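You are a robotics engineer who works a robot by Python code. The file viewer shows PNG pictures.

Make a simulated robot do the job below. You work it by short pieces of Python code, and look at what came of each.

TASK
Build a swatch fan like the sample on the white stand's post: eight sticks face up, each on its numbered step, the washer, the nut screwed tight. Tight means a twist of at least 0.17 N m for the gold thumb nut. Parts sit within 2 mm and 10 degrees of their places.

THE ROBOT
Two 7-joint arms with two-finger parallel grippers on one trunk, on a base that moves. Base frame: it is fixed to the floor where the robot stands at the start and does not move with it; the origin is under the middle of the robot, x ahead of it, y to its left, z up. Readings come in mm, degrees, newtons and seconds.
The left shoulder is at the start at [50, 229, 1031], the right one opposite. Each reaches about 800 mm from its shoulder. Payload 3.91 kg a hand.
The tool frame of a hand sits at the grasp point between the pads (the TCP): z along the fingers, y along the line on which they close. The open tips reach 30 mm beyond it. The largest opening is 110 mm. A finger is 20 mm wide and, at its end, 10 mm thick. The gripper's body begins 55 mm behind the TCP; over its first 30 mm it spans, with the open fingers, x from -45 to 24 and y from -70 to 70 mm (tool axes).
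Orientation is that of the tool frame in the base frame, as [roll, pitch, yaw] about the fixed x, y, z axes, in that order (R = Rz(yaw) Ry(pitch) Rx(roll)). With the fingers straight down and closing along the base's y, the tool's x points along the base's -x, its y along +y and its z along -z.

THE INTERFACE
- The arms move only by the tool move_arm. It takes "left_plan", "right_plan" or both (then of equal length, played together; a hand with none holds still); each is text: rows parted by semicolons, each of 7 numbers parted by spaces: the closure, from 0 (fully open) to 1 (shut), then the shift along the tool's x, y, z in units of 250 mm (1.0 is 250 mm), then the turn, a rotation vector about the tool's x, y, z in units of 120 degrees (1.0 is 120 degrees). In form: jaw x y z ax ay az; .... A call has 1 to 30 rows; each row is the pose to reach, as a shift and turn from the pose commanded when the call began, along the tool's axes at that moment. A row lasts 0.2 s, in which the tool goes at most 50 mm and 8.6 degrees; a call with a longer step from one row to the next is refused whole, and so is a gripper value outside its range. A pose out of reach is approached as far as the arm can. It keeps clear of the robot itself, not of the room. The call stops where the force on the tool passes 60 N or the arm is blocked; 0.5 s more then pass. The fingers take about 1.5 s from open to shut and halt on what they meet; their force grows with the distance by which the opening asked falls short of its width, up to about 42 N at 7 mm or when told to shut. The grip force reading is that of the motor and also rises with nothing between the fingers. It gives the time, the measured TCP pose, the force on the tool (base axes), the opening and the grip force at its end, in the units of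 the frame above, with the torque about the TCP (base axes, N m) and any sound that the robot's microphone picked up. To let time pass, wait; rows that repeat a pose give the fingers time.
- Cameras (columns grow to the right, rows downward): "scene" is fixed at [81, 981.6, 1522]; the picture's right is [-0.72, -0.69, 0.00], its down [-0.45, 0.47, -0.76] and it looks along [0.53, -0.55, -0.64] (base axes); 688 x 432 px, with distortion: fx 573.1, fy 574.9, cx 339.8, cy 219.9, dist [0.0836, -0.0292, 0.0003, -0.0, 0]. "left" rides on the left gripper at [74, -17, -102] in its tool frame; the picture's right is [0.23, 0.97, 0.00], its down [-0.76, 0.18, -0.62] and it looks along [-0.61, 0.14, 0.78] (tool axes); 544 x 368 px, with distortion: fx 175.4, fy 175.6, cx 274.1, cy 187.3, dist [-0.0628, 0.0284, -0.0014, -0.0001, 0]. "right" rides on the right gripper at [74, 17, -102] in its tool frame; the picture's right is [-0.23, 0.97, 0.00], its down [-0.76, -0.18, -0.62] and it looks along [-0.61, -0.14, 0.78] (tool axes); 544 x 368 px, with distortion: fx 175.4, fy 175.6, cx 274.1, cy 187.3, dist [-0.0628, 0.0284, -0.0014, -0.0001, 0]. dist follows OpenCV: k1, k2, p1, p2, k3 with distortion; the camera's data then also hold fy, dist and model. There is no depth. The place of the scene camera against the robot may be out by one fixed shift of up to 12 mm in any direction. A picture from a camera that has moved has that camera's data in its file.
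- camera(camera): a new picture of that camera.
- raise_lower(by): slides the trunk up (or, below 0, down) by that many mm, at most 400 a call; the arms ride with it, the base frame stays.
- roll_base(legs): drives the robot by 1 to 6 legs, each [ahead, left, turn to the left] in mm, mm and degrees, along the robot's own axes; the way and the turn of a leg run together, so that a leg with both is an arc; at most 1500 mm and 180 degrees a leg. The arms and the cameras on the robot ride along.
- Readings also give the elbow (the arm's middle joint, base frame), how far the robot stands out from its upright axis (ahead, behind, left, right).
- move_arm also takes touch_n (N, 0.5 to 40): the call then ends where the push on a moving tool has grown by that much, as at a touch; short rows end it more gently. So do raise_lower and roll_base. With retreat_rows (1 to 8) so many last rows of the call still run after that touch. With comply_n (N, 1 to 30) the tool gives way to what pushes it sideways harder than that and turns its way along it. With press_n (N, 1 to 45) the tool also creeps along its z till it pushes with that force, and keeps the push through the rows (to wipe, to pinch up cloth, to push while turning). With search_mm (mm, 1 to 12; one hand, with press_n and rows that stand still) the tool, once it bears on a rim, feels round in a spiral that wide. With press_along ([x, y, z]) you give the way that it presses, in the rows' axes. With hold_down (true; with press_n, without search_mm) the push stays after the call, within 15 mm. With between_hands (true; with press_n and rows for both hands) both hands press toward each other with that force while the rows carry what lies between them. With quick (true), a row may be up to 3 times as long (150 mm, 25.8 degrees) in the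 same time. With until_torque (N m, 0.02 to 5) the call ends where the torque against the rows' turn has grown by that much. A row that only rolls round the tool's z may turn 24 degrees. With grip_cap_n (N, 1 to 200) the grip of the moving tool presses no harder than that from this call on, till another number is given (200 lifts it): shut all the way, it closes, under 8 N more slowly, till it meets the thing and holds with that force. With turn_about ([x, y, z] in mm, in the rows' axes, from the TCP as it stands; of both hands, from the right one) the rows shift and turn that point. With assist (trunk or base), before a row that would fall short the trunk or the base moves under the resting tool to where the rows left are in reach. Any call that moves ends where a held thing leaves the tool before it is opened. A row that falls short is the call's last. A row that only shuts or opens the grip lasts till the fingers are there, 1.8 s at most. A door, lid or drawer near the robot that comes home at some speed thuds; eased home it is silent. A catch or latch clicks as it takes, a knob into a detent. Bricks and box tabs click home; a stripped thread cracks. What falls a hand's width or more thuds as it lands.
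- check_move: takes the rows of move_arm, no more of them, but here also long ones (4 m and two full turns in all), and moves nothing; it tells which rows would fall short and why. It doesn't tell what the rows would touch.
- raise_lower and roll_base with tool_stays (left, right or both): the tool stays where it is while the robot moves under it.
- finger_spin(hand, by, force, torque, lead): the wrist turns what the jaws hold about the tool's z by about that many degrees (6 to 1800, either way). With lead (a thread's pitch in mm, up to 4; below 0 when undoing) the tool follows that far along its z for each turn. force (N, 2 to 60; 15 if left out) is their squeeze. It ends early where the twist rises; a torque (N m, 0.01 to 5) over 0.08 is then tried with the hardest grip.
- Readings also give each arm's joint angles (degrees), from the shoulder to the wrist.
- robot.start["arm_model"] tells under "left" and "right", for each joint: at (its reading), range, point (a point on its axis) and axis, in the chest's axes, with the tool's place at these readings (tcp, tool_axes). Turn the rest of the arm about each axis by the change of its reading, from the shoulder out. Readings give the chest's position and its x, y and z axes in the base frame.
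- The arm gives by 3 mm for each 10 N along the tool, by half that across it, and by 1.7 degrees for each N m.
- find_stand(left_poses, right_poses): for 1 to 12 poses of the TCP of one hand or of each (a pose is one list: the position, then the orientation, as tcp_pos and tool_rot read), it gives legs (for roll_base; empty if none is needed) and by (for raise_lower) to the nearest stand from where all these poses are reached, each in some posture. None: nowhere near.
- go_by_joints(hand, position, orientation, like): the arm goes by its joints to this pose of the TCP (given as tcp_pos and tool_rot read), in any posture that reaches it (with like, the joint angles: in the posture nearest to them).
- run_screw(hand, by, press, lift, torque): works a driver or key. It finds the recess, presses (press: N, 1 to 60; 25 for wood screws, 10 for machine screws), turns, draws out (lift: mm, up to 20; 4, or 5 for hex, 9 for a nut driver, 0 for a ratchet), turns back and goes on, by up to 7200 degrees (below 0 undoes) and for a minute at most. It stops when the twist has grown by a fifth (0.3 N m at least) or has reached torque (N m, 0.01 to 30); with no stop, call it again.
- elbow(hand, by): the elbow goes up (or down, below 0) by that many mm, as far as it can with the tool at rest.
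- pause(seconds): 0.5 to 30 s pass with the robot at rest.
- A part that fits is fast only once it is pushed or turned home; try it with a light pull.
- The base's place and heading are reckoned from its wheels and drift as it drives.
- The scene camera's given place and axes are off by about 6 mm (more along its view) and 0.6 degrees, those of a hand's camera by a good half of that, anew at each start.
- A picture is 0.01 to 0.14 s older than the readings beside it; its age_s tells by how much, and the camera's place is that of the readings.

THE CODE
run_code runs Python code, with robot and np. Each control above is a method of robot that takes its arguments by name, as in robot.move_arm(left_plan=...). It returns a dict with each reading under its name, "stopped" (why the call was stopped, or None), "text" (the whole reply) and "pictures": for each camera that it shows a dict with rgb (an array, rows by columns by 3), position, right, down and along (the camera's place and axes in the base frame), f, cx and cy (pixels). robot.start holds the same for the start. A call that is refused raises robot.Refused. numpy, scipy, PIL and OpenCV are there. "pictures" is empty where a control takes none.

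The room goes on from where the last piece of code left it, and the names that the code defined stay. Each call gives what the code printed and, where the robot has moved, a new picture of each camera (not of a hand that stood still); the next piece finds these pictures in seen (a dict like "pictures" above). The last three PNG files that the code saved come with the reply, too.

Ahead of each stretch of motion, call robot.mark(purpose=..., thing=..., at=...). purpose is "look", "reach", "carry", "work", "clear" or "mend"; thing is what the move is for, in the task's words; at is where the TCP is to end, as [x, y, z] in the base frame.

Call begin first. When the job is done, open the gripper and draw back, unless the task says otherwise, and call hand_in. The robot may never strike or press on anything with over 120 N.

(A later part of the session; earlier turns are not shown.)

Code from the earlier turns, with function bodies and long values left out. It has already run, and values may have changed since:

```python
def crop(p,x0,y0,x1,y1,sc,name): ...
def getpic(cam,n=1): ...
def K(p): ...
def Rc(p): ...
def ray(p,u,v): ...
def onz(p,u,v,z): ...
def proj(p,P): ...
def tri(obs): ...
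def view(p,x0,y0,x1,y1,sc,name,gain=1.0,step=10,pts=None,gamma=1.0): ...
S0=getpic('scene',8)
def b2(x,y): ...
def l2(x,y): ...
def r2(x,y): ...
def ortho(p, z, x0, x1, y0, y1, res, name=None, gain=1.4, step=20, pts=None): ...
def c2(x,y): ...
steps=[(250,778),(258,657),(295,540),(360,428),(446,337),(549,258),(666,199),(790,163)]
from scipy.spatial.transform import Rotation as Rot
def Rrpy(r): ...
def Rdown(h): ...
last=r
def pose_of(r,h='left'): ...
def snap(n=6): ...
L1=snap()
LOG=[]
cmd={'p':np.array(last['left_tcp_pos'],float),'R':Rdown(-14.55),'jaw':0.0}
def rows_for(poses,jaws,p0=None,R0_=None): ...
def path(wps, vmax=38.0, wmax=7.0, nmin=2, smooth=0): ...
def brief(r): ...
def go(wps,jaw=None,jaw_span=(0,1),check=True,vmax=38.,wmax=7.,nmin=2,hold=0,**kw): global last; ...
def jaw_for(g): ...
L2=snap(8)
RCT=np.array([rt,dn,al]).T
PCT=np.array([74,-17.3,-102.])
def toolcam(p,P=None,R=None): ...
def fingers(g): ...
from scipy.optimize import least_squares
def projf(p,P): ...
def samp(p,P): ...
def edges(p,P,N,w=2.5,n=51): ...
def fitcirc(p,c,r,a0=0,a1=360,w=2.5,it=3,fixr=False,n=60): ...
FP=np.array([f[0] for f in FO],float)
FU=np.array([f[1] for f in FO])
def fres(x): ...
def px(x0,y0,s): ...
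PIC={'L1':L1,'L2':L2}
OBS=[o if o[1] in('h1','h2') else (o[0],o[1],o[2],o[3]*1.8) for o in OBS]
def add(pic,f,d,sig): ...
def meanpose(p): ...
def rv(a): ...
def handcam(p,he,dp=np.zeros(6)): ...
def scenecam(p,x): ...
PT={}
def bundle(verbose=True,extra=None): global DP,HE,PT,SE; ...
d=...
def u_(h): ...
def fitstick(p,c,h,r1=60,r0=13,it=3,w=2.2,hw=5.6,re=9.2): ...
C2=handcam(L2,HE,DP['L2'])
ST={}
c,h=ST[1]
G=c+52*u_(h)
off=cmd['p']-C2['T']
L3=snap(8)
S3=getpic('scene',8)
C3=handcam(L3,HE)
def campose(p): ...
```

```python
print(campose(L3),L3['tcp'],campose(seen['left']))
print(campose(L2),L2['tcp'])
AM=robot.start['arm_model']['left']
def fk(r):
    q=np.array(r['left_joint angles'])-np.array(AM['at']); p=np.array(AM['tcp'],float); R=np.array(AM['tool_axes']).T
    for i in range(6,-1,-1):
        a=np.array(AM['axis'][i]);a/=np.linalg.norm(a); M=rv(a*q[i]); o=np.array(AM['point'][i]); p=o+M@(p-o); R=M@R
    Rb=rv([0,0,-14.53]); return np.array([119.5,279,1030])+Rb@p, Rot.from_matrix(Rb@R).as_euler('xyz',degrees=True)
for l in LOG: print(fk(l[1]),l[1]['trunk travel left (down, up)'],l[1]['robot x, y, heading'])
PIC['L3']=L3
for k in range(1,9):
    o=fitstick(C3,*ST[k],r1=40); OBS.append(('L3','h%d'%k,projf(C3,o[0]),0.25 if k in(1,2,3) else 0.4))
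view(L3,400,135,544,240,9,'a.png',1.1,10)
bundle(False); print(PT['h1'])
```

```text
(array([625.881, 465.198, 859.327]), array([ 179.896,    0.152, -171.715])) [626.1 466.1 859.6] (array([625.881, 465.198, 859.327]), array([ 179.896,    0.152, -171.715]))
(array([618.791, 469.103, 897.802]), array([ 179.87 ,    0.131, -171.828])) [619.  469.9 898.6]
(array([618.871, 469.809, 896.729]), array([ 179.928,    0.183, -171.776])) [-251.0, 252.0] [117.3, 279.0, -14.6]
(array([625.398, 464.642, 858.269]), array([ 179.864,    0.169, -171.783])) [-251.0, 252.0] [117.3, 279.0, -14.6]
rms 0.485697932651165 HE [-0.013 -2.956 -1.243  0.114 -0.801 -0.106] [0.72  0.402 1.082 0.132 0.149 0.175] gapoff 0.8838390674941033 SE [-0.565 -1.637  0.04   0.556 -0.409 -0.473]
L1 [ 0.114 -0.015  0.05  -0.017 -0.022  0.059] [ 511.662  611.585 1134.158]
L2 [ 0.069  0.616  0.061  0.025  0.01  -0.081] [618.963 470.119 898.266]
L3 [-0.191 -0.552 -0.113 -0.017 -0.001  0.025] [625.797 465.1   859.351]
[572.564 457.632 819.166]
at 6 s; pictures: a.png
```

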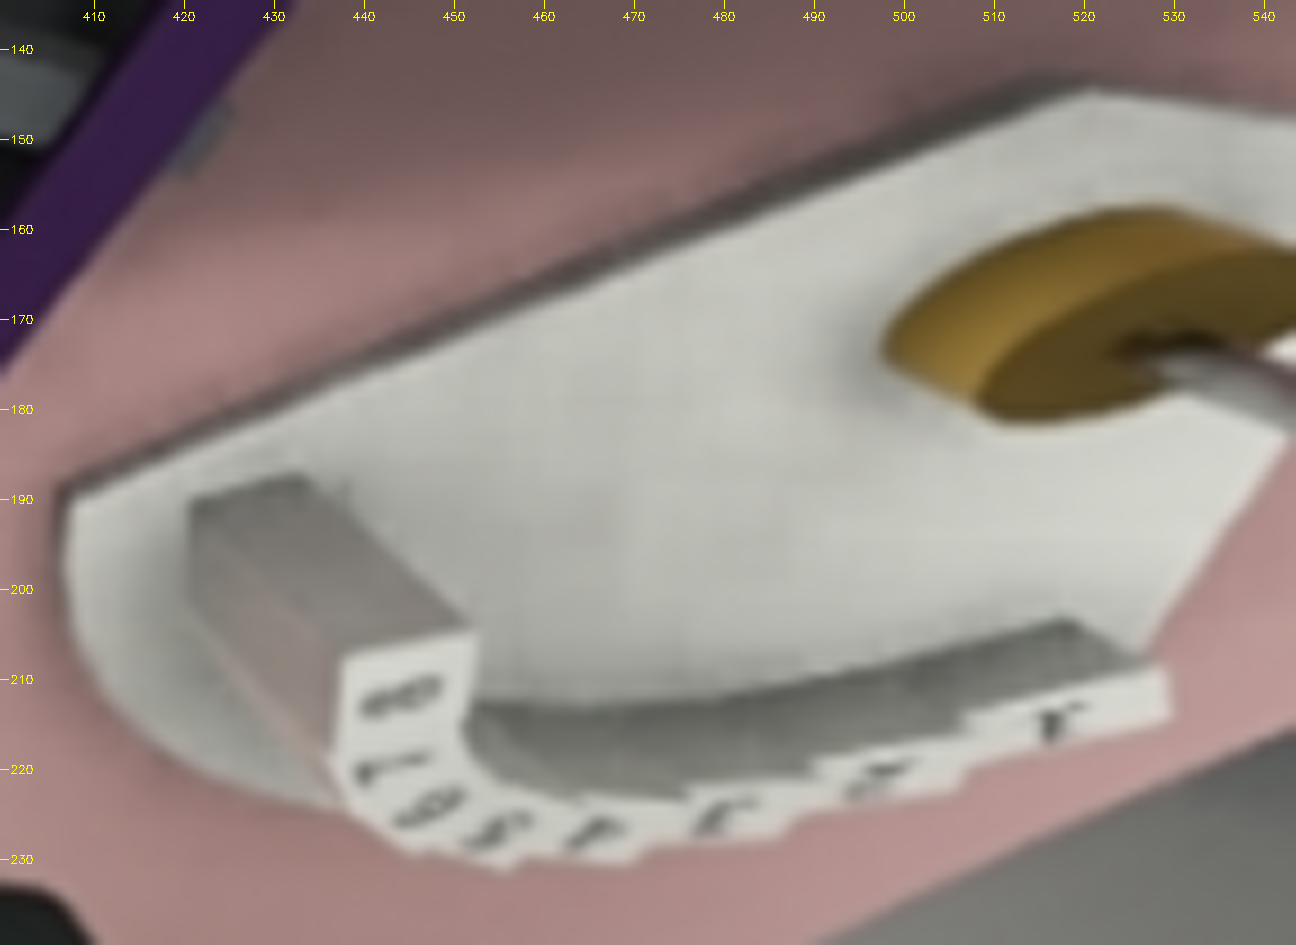

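```python
d={'d%d'%(i+1):q for i,q in enumerate([(1057,723),(878,779),(722,815),(595,832),(494,830),(430,808),(388,768),(402,697)])}; d.update(C=(1087,89),D=(72,502),col=(1160,348),s8o=(342,657),s8i=(476,630),s1i=(1166,667),s1o=(1173,718))
add('L3',px(400,135,9),d,0.6)
FKO=np.array([0.3,0.2,1.3])
def meanpose(p):
    R2=Rc(p)@RCT.T; U,_,V=np.linalg.svd(R2); R2=U@V
    f,e=fk({'left_joint angles':p['q']}); f=f+FKO+[0,0,p.get('dz',0)]
    R=Rot.from_matrix([R2,p['R'],Rrpy(e)]).mean().as_matrix(); t=(p['tcp']+p['position']-R2@PCT+f)/3
    return t,R
for p in PIC.values(): print(p['mp'][0],fk({'left_joint angles':p['q']})[0]); p.pop('mp')
bundle(False); print(PT['h1'],PT['col'],PT['top'])
C3=handcam(L3,HE,DP['L3']); C2=handcam(L2,HE,DP['L2'])
for k in range(1,9):
    o=fitstick(C2,PT['h%d'%k],ST[k][1]); ST[k]=(PT['h%d'%k].copy(),o[1])
c,h=ST[1]; G=c+52*u_(h); G[2]=c[2]+27.5
print(G,h,C3['T'])
delta=G-C3['T']; print(delta)
r=go([(cmd['p']+delta*[0.6,1,1]+[0,0,0.5],cmd['R'])],check=False,vmax=8,hold=1)
L4=snap(8); C4=handcam(L4,HE); print(C4['T'],fk(r)[0]+FKO)
for k in range(1,9):
    o=fitstick(C4,*ST[k],r1=38); print(k,o[0],o[0]-ST[k][0],np.array(o[1:]))
ortho(C4,c[2],520.,700.,370.,560.,0.18,'a.png',1.5,10)
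```

```text
[ 511.547  611.6   1134.108] [ 512.508  612.191 1132.99 ]
[618.893 469.503 898.204] [618.871 469.809 896.729]
[625.988 465.652 859.464] [625.398 464.642 858.269]
rms 0.4775864008755926 HE [-0.133 -2.802 -1.318  0.166 -0.748 -0.088] [0.715 0.394 1.082 0.13  0.146 0.173] gapoff 0.878980776282426 SE [ 0.412 -0.734  1.066  0.506 -0.291 -0.461]
L1 [ 0.099 -0.026  0.047 -0.019 -0.019  0.055] [ 512.067  611.838 1134.216]
L2 [ 0.01   0.448  0.042  0.013  0.031 -0.1  ] [618.996 470.12  898.188]
L3 [-0.111 -0.389 -0.094 -0.005 -0.024  0.035] [625.78  464.992 859.406]
[572.574 457.588 819.046] [555.048 707.461 816.703] [555.036 707.45  848.653]
[624.062 464.868 846.546] 8.047877806662612 [625.78  464.992 859.406]
[ -1.718  -0.124 -12.86 ]
t 7.3 stop None pos [623.3, 464.5, 846.5] rot [179.9, 0.2, -171.8] F [0.5, 0.1, -0.4] T [-0.04, -0.02, 0.01] gap 23.5 grip 0.1
   q [-43.8, 133.8, 27.5, 106.2, 115.4, -60.1, 58.7] elbow [441.9, 659.7, 1176.6] chest [119.7, 279.2, 1029.5] cmd [622.058 464.587 845.5  ]
   > left joints allow a turn about the tool's z of: [230.0, -120.0]
[623.391 464.758 846.596] [623.84  465.234 846.78 ]
1 [571.625 457.075 819.046] [-0.949 -0.512  0.   ] [7.778 9.038 6.024 0.05 ]
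2 [557.658 545.997 819.061] [-0.821 -0.399  0.   ] [7.151 9.213 6.193 0.08 ]
3 [579.194 398.03  819.047] [-0.893 -0.4    0.   ] [10.801  9.027  5.928  0.056]
4 [564.924 485.834 819.041] [-0.929 -0.639  0.   ] [10.208  9.231  6.26   0.103]
5 [551.583 574.236 819.037] [-0.401 -0.651  0.   ] [11.753 10.204  6.103  0.285]
6 [585.542 369.139 819.044] [-0.999 -0.308  0.   ] [8.108 8.924 5.798 0.094]
7 [578.093 427.919 819.046] [-0.878 -0.541  0.   ] [9.708 8.994 5.909 0.086]
8 [564.608 515.675 819.045] [-0.746 -0.689  0.   ] [9.731 9.727 6.309 0.192]
at 7 s; pictures: scene, left, a.png
```

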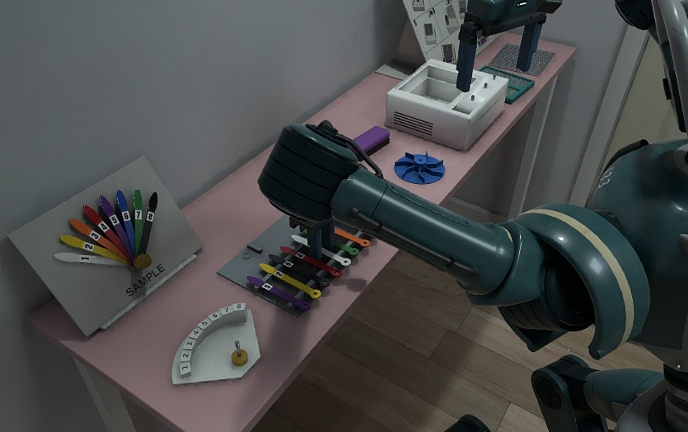

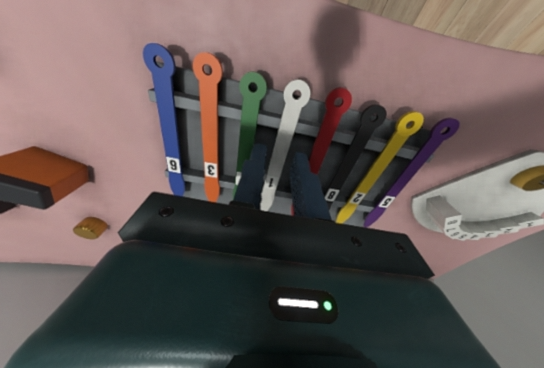

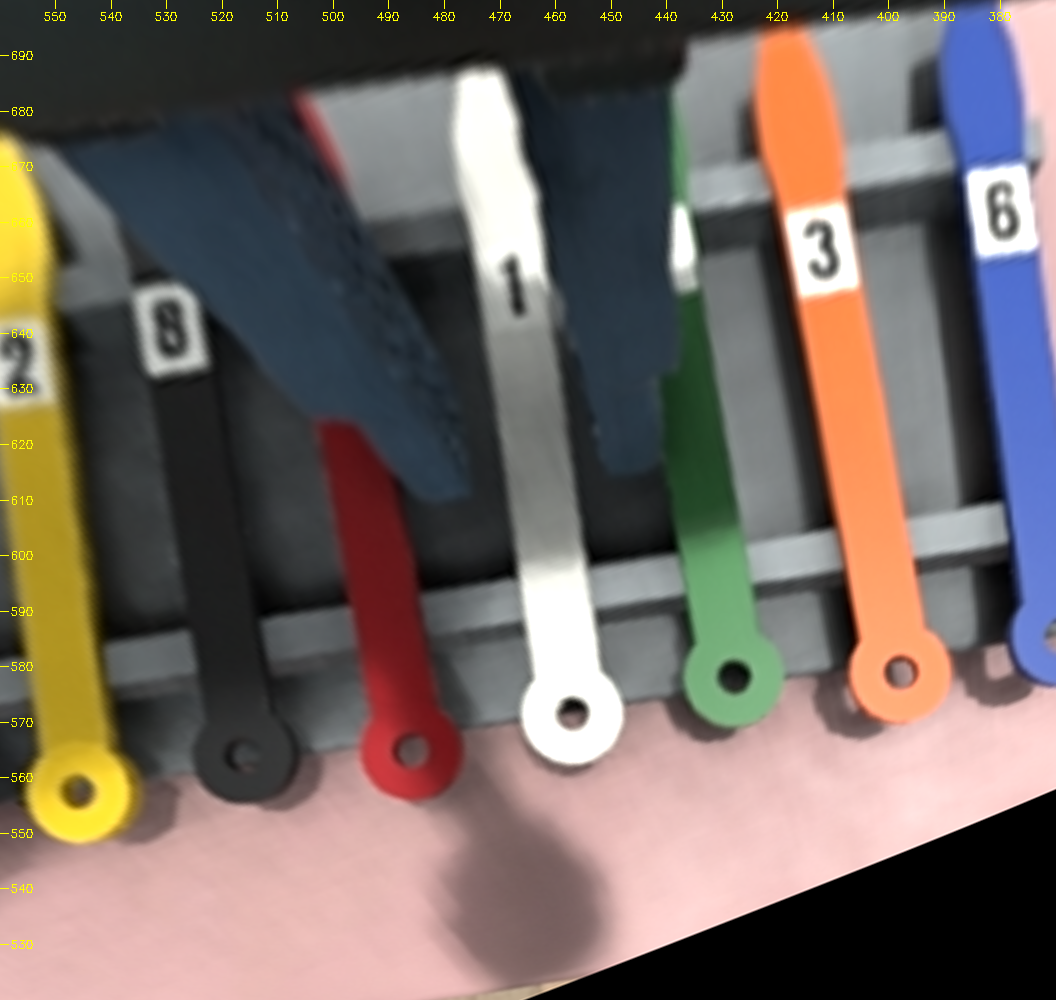

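```python
def grip(jaw,rows=1,**kw):
    global last
    r=robot.move_arm(left_plan='; '.join(['%.4f 0 0 0 0 0 0'%jaw]*rows),**kw); last=r; cmd['jaw']=jaw; brief(r); return r
def TC(p): return toolcam(p,PCT+HE[:3],rv(HE[3:])@RCT)
def inhand(p,z=27.5,x=52,r1=38):
    return fitstick(TC(p),[x,0,z],180,r1=r1)
print(inhand(L4))
r=grip(1.0,grip_cap_n=20)
L5=snap(8); print(inhand(L5))
view(L5,235,65,345,215,7,'a.png',1.3,10,None,0.8)
```

```text
(array([52.408, -0.249, 27.5  ]), np.float64(180.464752642276), np.float64(9.044314680889904), np.float64(6.0238172891028094), np.float64(0.048415144286495515))
t 8.5 stop None pos [623.3, 464.5, 846.6] rot [179.9, 0.2, -171.8] F [0.1, -0.2, -0.2] T [0.05, 0.04, 0.03] gap 11.3 grip 17.9
   q [-43.8, 133.9, 27.5, 106.2, 115.4, -60.1, 58.7] elbow [437.6, 656.1, 1176.5] chest [119.7, 279.2, 1029.5] cmd [622.058 464.587 845.5  ]
   > left_mean force: [0.13, 0.02, 0.17]
   > right_mean force: [-0.1, 0.07, -0.12]
   > left joints allow a turn about the tool's z of: [230.0, -120.0]
(array([52.005,  0.071, 27.5  ]), np.float64(180.44345198159635), np.float64(9.120803780543428), np.float64(6.105350807444509), np.float64(0.04686989974467915))
at 9 s; pictures: scene, left, a.png
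```

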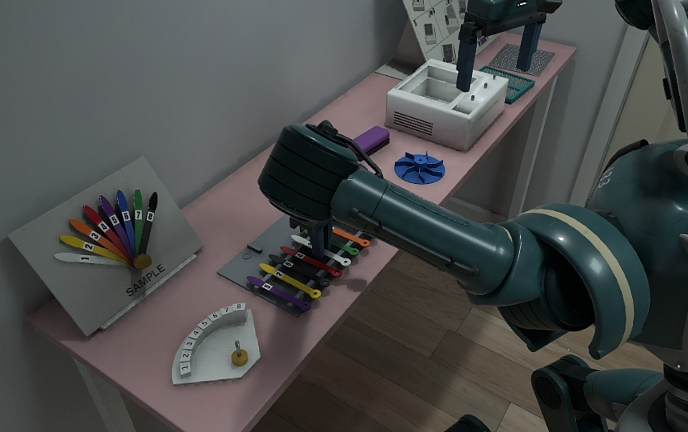

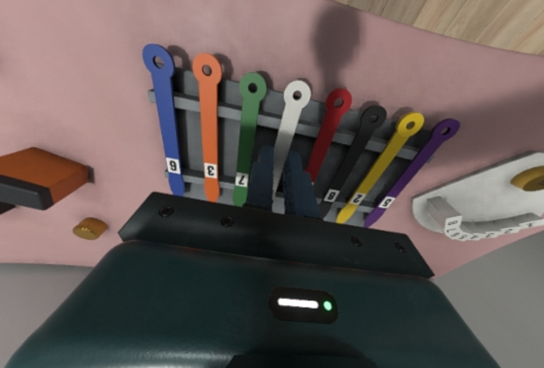

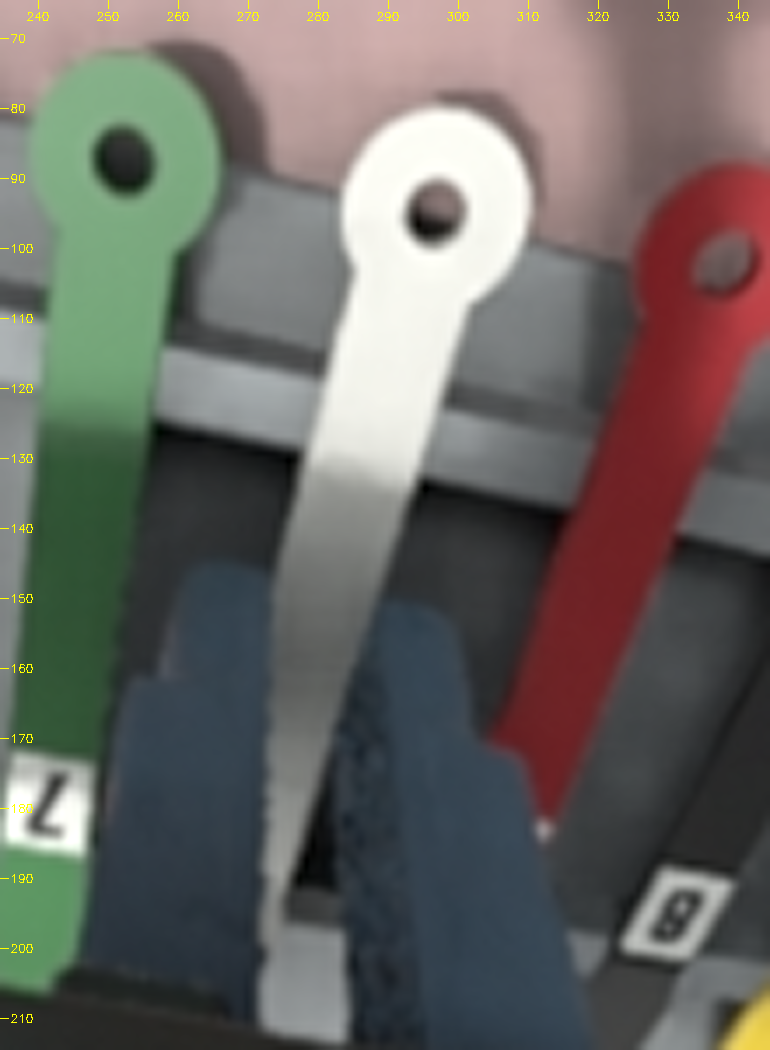

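```python
POST=PT['top'].copy(); HD={k:58.1-14*(k-1) for k in range(1,9)}
T=POST+52*u_(HD[1]); T[2]=846
robot.mark(purpose='carry',thing='stick 1',at=T.tolist())
p0=cmd['p'].copy(); W=T+20*u_(HD[1]-100); W[2]=888
wps=[(p0+[0,0,18],cmd['R']),(p0+[-3,25,42],Rdown(11)),(W+[0,-30,4],Rdown(HD[1]-4)),(W,Rdown(HD[1]-0.2))]
c=go(wps,check='only')
if 'every row' in c['text']:
    r=go(wps,check=False,vmax=34,hold=1)
    L6=snap(8); S6=getpic('scene',8); C6=handcam(L6,HE); print(C6['T'],inhand(L6))
    view(L6,190,40,400,220,6,'a.png',1.0,10,projf(C6,np.array([PT[k] for k in PT if k[0]!='h'])))
```

```text
check: every row is in reach
t 11.0 stop None pos [598.8, 738.7, 887.7] rot [-179.9, 0.1, -121.9] F [0.6, -0.3, -0.3] T [0.04, -0.03, 0.01] gap 11.3 grip 17.7
   q [9.8, 108.2, -19.9, 92.2, 107.8, -80.0, 68.6] elbow [302.0, 776.5, 1123.5] chest [118.7, 279.4, 1030.0] cmd [597.401 738.24  888.   ]
   > left joints allow a turn about the tool's z of: [240.0, -130.0]
[598.931 739.326 887.839] (array([51.971, -0.229, 27.5  ]), np.float64(179.85626655101026), np.float64(9.295328167138152), np.float64(6.342191404675397), np.float64(0.1337035670676685))
at 11 s; pictures: scene, left, a.png
```

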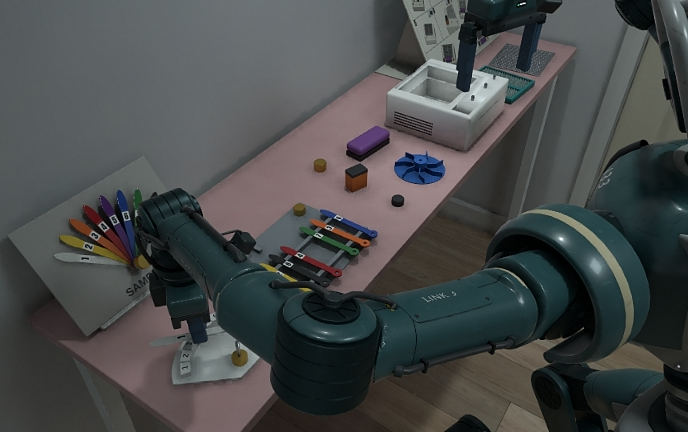

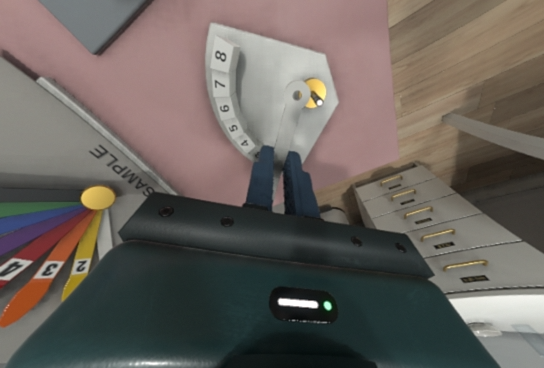

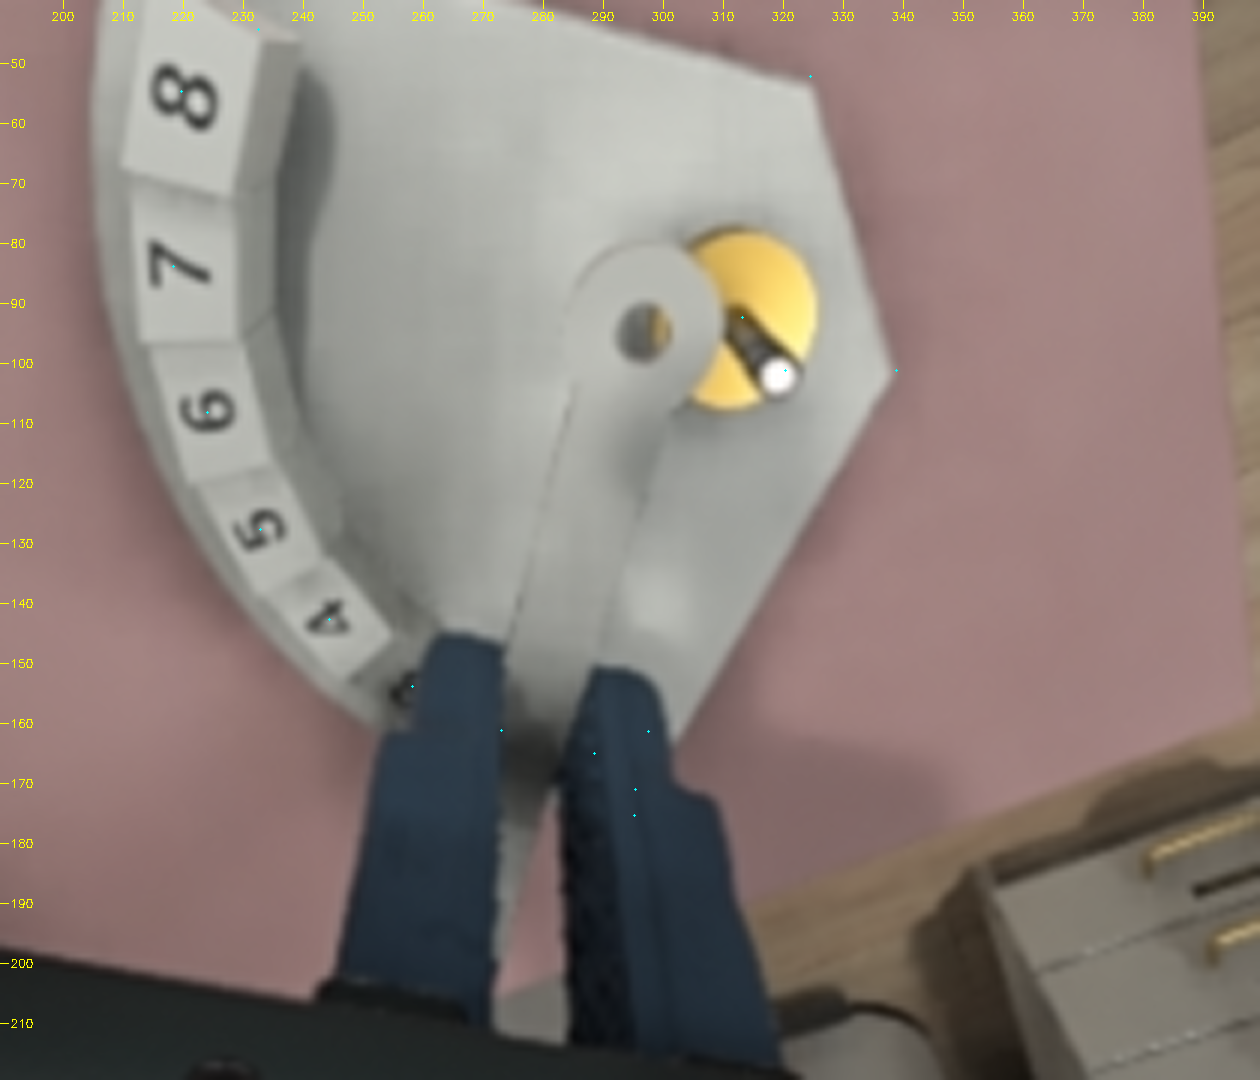

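```python
print('top',fitcirc(C6,PT['top']+[0.9,0,0],2.0,w=1.0))
print('col',fitcirc(C6,PT['col'],12,58+20,58+200,w=2))
print('hole',fitcirc(TC(L6),[52,0,27.5],3.1,w=1.2),fitcirc(TC(L5),[52,0,27.5],3.1,w=1.2))
view(L6,200,15,290,110,11,'a.png',1.1,10)
view(L6,275,45,345,120,14,'b.png',1.0,10)
view(S6,140,300,270,395,9,'c.png',1.5,10)
```

```text
top (array([556.065, 707.792, 848.653]), np.float64(1.9788878471881022), np.float64(0.07058334354258554))
col (array([556.093, 708.112, 816.703]), np.float64(11.918105250814698), np.float64(0.5115641502838788))
hole (array([52.053,  0.157, 27.5  ]), np.float64(3.091444066616899), np.float64(0.08472683848300736)) (array([52.13 ,  0.071, 27.5  ]), np.float64(2.9636449610877023), np.float64(0.09037661544699835))
at 11 s; pictures: a.png, b.png, c.png
```

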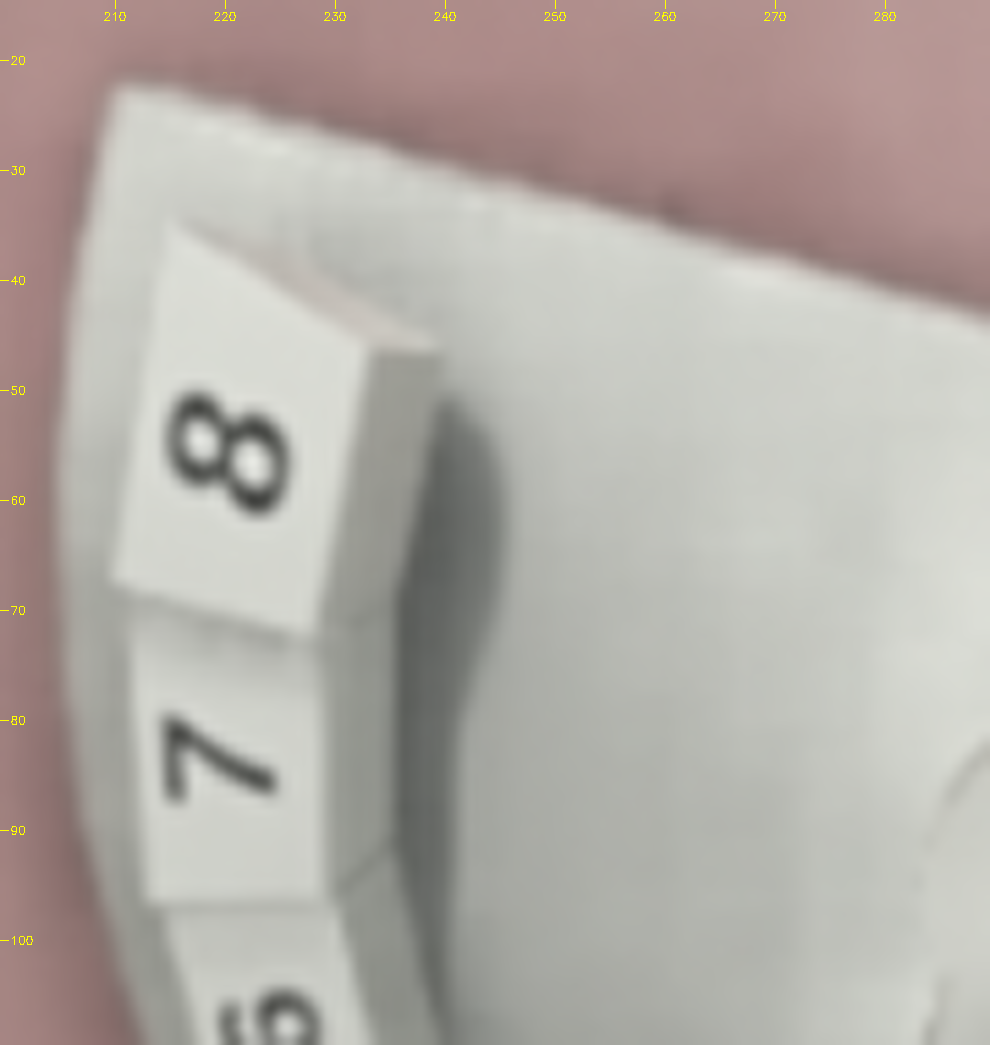

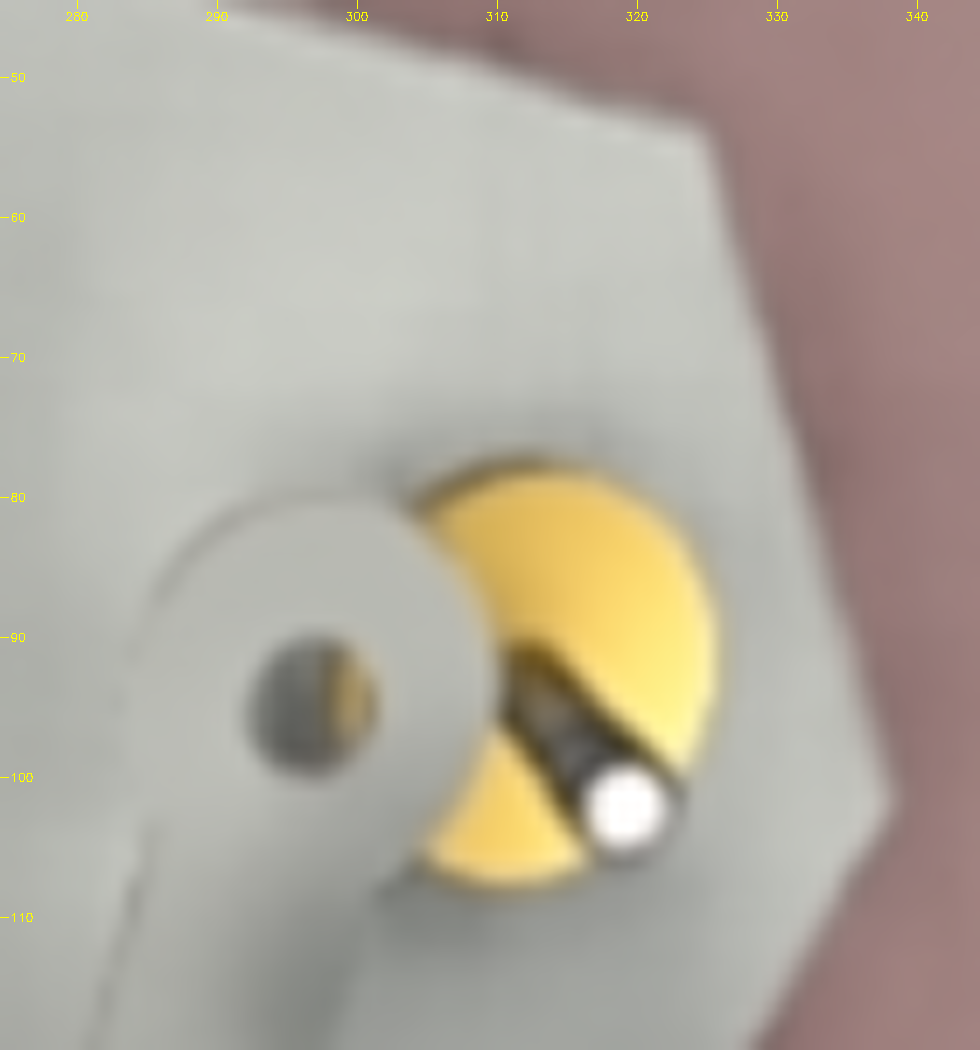

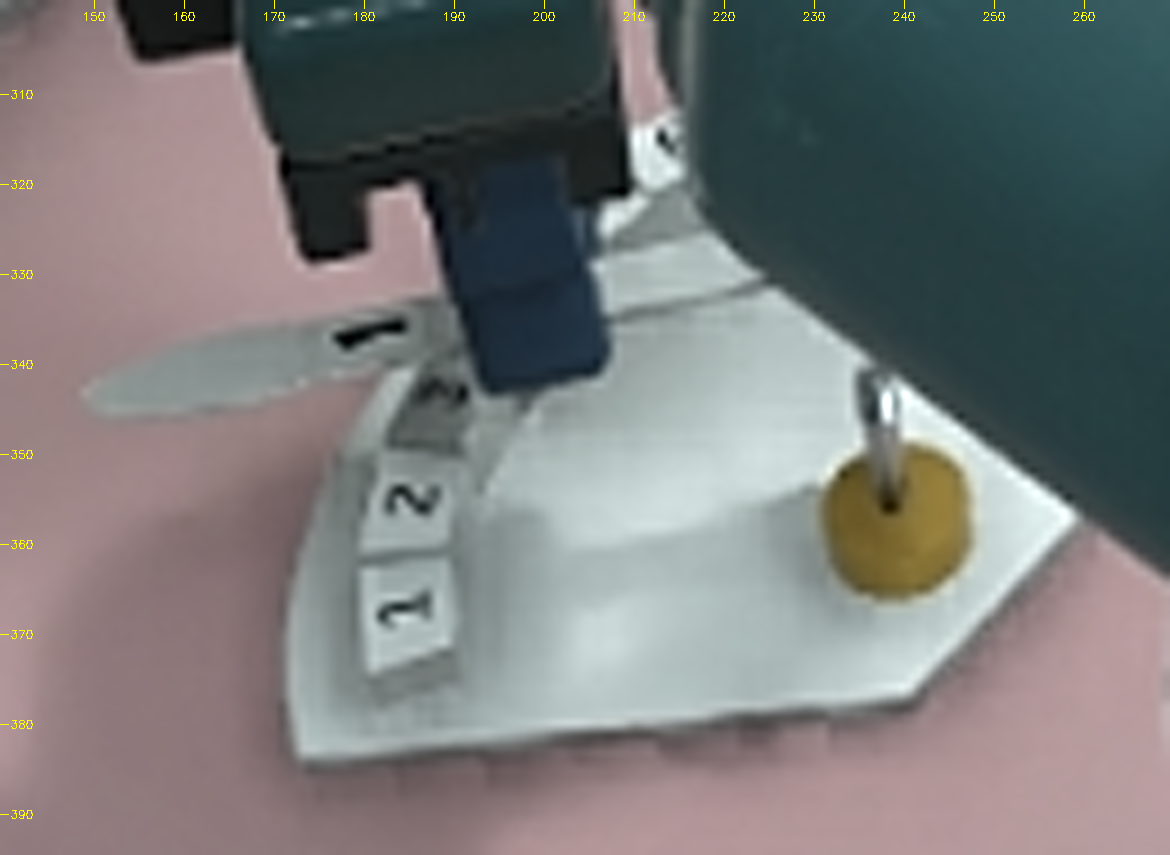

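```python
PIC['L6']=L6
add('L6',px(200,15,11),dict(D=(112,82),s8o=(170,220),s8i=(371,347),d8=(227,455),d7=(208,760)),0.5)
add('L6',px(275,45,14),dict(C=(708,125),B=(897,800)),0.4)
add('L6',px(190,40,6),dict(d6=(207,411),d5=(259,529),d4=(329,619)),0.5)
OBS.append(('L6','top',projf(C6,np.array([556.065,707.792,848.653])),0.2)); OBS.append(('L6','col',projf(C6,np.array([556.09,708.0,816.7])),0.4))
bundle(False); print(PT['h1'],PT['col'],PT['top'],[PT[k] for k in 'ABCD'])
for k in ['d%d'%i for i in range(1,9)]+['s1i','s1o','s8i','s8o','A','D']:
    d=PT[k]-PT['col']; print(k,np.array([np.hypot(*d[:2]),np.degrees(np.arctan2(d[1],d[0])),d[2]]))
C6=handcam(L6,HE,DP['L6'])
POST=fitcirc(C6,PT['top'],2.0,w=1.0)[0]
hole=fitcirc(TC(L6),[52,0,27.3],3.1,w=1.2)[0]
hw=C6['T']+C6['TR']@hole; delta=POST+[0,0,4.8]-hw; print(POST,hole,hw,delta)
r=go([(cmd['p']+delta,cmd['R'])],check=False,vmax=10,hold=1)
L7=snap(8); C7=handcam(L7,HE); print(C7['T'],C7['T']+C7['TR']@hole-POST)
view(L7,270,68,325,122,18,'a.png',1.0,10)
```

```text
rms 0.5180879377727314 HE [-0.128 -2.501 -1.637  0.254 -0.684 -0.066] [0.659 0.343 0.888 0.099 0.126 0.108] gapoff 0.9325446352575981 SE [ 1.074  1.508  0.871  0.419 -0.25  -0.54 ]
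L1 [ 0.259  0.171  0.077  0.015 -0.043  0.05 ] [ 512.227  612.035 1134.246]
L2 [ 0.036  0.396 -0.062 -0.     0.033 -0.125] [619.022 470.068 898.084]
L3 [-0.111 -0.527 -0.246 -0.016 -0.023  0.021] [625.78  464.855 859.254]
L6 [-0.171 -0.113  0.223 -0.014 -0.008  0.021] [598.761 739.213 888.062]
[572.458 457.572 818.707] [555.466 707.929 816.307] [555.474 707.917 848.048] [array([594.36 , 799.07 , 805.641]), array([530.97 , 725.958, 805.038]), array([538.204, 682.731, 804.948]), array([621.439, 633.545, 804.158])]
d1 [78.612 57.97   0.009]
d2 [78.443 44.002  2.933]
d3 [78.763 29.955  5.602]
d4 [78.923 15.775  8.519]
d5 [79.306  2.158 10.774]
d6 [ 79.153 -11.865  14.022]
d7 [ 79.901 -25.931  16.887]
d8 [ 79.136 -39.792  19.544]
s1i [72.213 64.932 -0.64 ]
s1o [85.198 64.866  0.156]
s8i [ 72.282 -46.825  18.974]
s8o [ 85.652 -46.797  18.744]
A [ 99.094  66.89  -10.667]
D [ 99.425 -48.429 -12.149]
[555.617 707.878 848.048] [52.184  0.259 27.3  ] [571.071 695.047 860.654] [-15.453  12.831  -7.807]
t 12.5 stop None pos [582.7, 750.0, 880.6] rot [180.0, 0.2, -122.0] F [-0.3, 0.3, -0.3] T [0.02, 0.02, 0.02] gap 11.3 grip 18.2
   q [15.5, 110.9, -29.1, 94.2, 109.3, -76.6, 66.5] elbow [289.5, 775.1, 1133.0] chest [118.7, 279.4, 1030.0] cmd [581.947 751.071 880.193]
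   > left joints allow a turn about the tool's z of: [240.0, -130.0]
[582.642 750.685 880.673] [-0.734 -1.197  5.029]
at 12 s; pictures: scene, left, a.png
```

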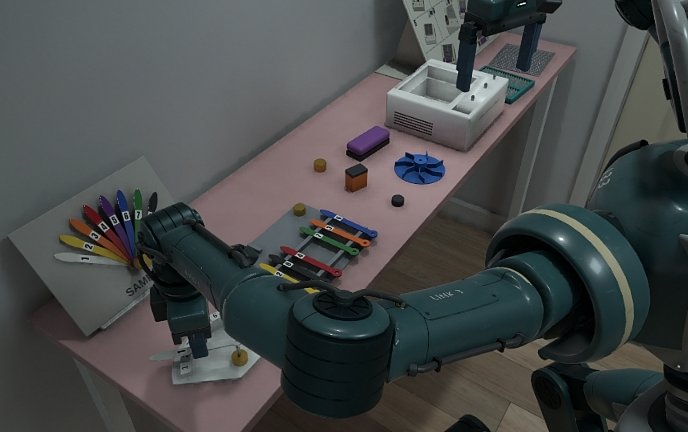

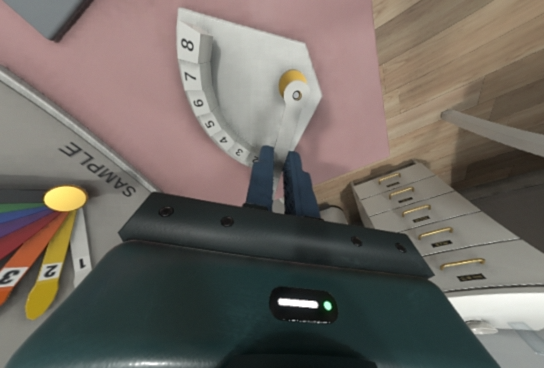

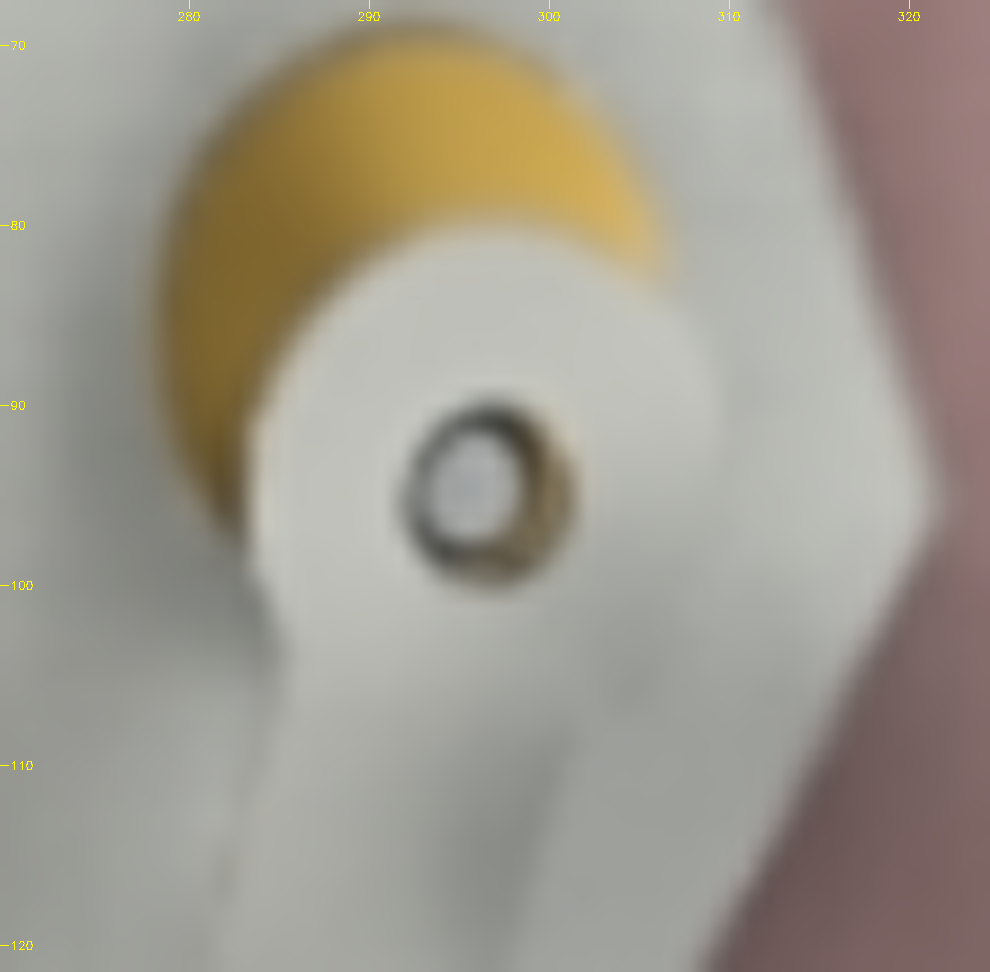

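```python
ZP=804.8
def plate_pts():
    P=[];N=[]
    for a,b in('AB','BC','CD'):
        A,B=PT[a].copy(),PT[b].copy();A[2]=B[2]=ZP; L=np.linalg.norm(B-A); d=(B-A)/L; n=np.array([d[1],-d[0],0])
        for s in np.arange(4,L-3,2.0): P.append(A+s*d);N.append(n)
    for a in np.arange(-45,64,1.5):
        P.append(np.r_[POST[:2],ZP]+99.3*u_(a)); N.append(u_(a))
    return np.array(P),np.array(N)
PP,PN=plate_pts()
def edges_c(p,P,N,w=2.5,n=51):
    # plate edge: luminance-weighted gradient
    return edges(p,P,N,w,n)
E6,g6=edges(C6,PP,PN); E7,g7=edges(C7,PP,PN)
d6=((E6-PP)*PN).sum(1); d7=((E7-PP)*PN).sum(1)
print(np.round(d6,1)); print(np.round(d7,1)); print(np.round(g7,0))
pt=onz(C7,295.75,94.58,POST[2]); hw=C7['T']+C7['TR']@hole; print(pt,hw,pt-hw, projf(TC(L7),hole))
print(fitcirc(C7,pt,1.9,w=0.8), fitcirc(C7,PT['col'],12,58+110,58+300,w=2))
```

```text
[ 0.4 -0.4 -1.5  2.2  2.3  2.1  1.1 -0.9 -2.1  0.1  0.2  0.1  0.1  0.2  0.2  0.2  0.1  0.1  0.1  0.1  0.1  0.1  0.   0.1  0.1  0.  -0.   0.1  0.
  0.1  0.2  0.1  0.   0.1  0.   0.2  0.1  0.2  0.4  0.2  0.1  0.  -0.  -0.1 -0.2 -0.1 -0.  -0.  -0.   0.3 -0.3 -0.2  0.2 -0.   0.2  0.3  0.1  0.1
  0.2  0.2  0.   0.1 -0.1  0.  -0.5 -0.6 -0.6 -0.3 -0.1  0.1 -0.1 -0.1 -0.  -0.1  0.  -0.1 -0.4  0.1  0.1  0.1  0.2  0.   0.2  0.3  0.1  0.3  0.3
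 -0.   0.2  0.3  0.3  0.3  0.4  0.4  0.3  0.4  0.5  0.2  0.5  0.3  0.3  0.5  0.5  0.5  0.3  0.3  0.4  0.2  0.5 -0.4 -0.5 -0.3 -0.  -0.3 -0.4 -0.2
 -0.  -0.1 -0.1 -0.2 -0.5 -0.4 -0.2 -0.3 -0.3 -0.1  0.2 -0.1 -0.2 -0.4 -0.4 -0.2 -0.2 -0.1 -0.2 -0.3 -0.1 -0.1 -0.2 -0.2 -0.1 -0.1 -0.2 -0.1 -0.
  0.  -0.1 -0.1 -0.1 -0.1 -0.2 -0.   0.1 -0.   0.   0.2  0.4  0.3  0.2  0.3  0.3 -2.2 -1.3 -2.2 -1.4 -2.3  2.2 -2.2 -1.4 -0.4 -0.8 -2.2 -2.1 -2.2
  2.1  0.7 -2.2 -1.8 -1.4  1.   0.6  1.5]
[ 1.   1.2 -2.1 -2.1  2.2 -2.3 -1.4 -0.4 -1.   1.6  0.7 -0.1 -2.1 -2.2 -2.3 -1.4 -0.2 -0.3 -0.4 -0.3 -0.2 -0.2 -0.1 -0.3 -0.3 -0.3 -0.3 -0.2 -0.2
 -0.2 -0.2 -0.2 -0.1 -0.1 -0.3 -0.2 -0.1 -0.1 -0.  -0.2 -0.1 -0.3 -0.5 -0.3 -0.5  0.2  0.1  0.2  0.2  0.2  0.6  0.6  0.6  0.8  0.7  0.7 -0.2  0.4
  0.6  0.7  0.5  0.6  0.9  0.9  0.8  0.9  1.   0.4  1.   0.8  0.4  1.1  1.   1.   0.9  1.1  1.2  0.9  1.2  1.   0.8  1.   1.1  1.3  1.1  1.2  1.2
  1.1  1.3  1.   1.4  1.3  1.2  1.3  1.4  1.4  1.2  1.5  1.3  1.5  1.3  1.4  1.3  1.3  1.4  1.2  1.6  1.5  1.4  0.2  0.2  0.4  0.2 -0.   0.   0.1
  0.1  0.2  0.1  0.2 -0.2 -1.  -0.7 -0.9  0.  -0.2 -0.6 -0.2 -0.1 -1.8 -0.3 -2.  -1.8 -1.7 -0.9 -0.7 -0.6 -0.5 -0.4 -0.4 -0.6 -0.4 -0.4 -2.2 -0.8
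 -1.4 -1.2 -0.4 -0.6 -0.4 -0.5 -0.5 -0.7 -0.7 -2.2 -0.9 -0.6 -0.8 -0.8 -0.5 -0.6 -0.7 -0.6 -0.6 -0.4 -0.6 -0.6 -0.6 -1.  -2.2  2.2  2.3  1.  -1.8
 -0.  -1.9  1.7 -0.9  0.7  2.2  0.9 -2.1]
[ 43.  14.  16.  15.   6.   9.   7.  12.   8.   9.  10.   8.  14.  13.   7.  25.  66.  53.  58.  58.  58.  53.  51.  48.  50.  54.  61.  68.  76.
  72.  67.  60.  60.  57.  58.  56.  67.  68.  60.  55.  49.  50.  58.  64.  71.  55.  55.  57.  48.  60.  64.  50.  59.  60.  63.  46.  51.  62.
  62.  66.  56.  72.  69.  60.  96.  91.  82.  91.  70.  83.  81.  86.  93.  82.  93.  99.  91.  91.  87.  93.  78.  89.  95. 104. 104. 100. 102.
  81.  90.  85.  90. 100. 112. 120. 114. 110.  90.  93.  90.  93.  92.  91. 102. 105. 105.  91. 119. 101.  93.  92. 101.  75.  66.  72.  73.  63.
  77.  84.  85.  54.  44.  44.  52.  56.  57.  62.  71.  74.  43.  37.  43.  43.  52.  66.  51.  50.  59.  51.  28.  31.  31.  35.  34.  39.  39.
  43.  48.  23.  28.  23.  15.  19.  23.  25.  23.  23.  24.  20.  25.  27.  26.  28.  31.  34.  39.  33.  30.  19.   8.   6.   3.   1.   1.   1.
   0.   1.   1.   1.   1.   1.   5.   5.]
[555.342 707.221 848.048] [554.883 706.68  853.077] [ 0.458  0.541 -5.029] [296.86   95.136]
(array([555.831, 707.023, 848.048]), np.float64(2.3098052921898855), np.float64(0.24375917845047756)) (array([555.49 , 705.544, 816.307]), np.float64(11.432236790715663), np.float64(0.2135671337038127))
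at 12 s; pictures: none, as the robot has not moved
```

```python
def steps_move(offs,jaws=None,Rs=None,**kw):
    global last
    ps=[(cmd['p']+np.array(o,float),cmd['R'] if Rs is None else Rs[i]) for i,o in enumerate(offs)]
    js=[cmd['jaw']]*len(ps) if jaws is None else jaws
    before=fk(last)[0]; p0=cmd['p'].copy()
    r=robot.move_arm(left_plan=rows_for(ps,js),**kw); last=r; cmd['jaw']=js[-1]
    if r['stopped']: cmd['p']=p0+fk(r)[0]-before
    else: cmd['p'],cmd['R']=ps[-1]
    brief(r); print('   moved',fk(r)[0]-before,'asked',np.array(offs[-1])); return r
zs=np.cumsum([1.2,1.2,1,1,1,1,2,4,4,4,4,4,2,1.5,1,1,0.8,0.7,0.7,0.7])
print(zs)
offs=[[0.45,0.45,-z] for z in zs]
r=steps_move(offs,touch_n=3)
L8=snap(8); S8=getpic('scene',8); C8=handcam(L8,HE); print(C8['T'],C8['T']+C8['TR']@hole-POST)
view(L8,200,40,350,200,7,'a.png',1.0,10)
view(S8,140,300,270,395,9,'c.png',1.5,10)
```

```text
[ 1.2  2.4  3.4  4.4  5.4  6.4  8.4 12.4 16.4 20.4 24.4 28.4 30.4 31.9 32.9 33.9 34.7 35.4 36.1 36.8]
t 14.6 stop stopped in row 8 (left hand): the force on the tool changed by as much as was asked; the commanded pose now lies on the row's line, as far along as the tool got pos [582.8, 751.8, 872.6] rot [180.0, 0.2, -122.0] F [-0.3, 0.6, -0.7] T [-0.02, 0.01, -0.03] gap 11.3 grip 18.0
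   q [15.1, 110.1, -29.3, 94.0, 108.7, -76.1, 66.5] elbow [290.5, 774.5, 1129.2] chest [118.7, 279.4, 1030.0] cmd [582.875 751.279 872.932]
   > left joints allow a turn about the tool's z of: [240.0, -130.0]
   > stopped in row 8 (left hand): the force on the tool changed by as much as was asked; the commanded pose now lies on the row's line, as far along as the tool got
   moved [ 0.928  0.209 -7.262] asked [  0.45   0.45 -36.8 ]
[583.537 752.187 873.698] [ 0.076  0.317 -1.881]
at 15 s; pictures: scene, left, a.png, c.png
```

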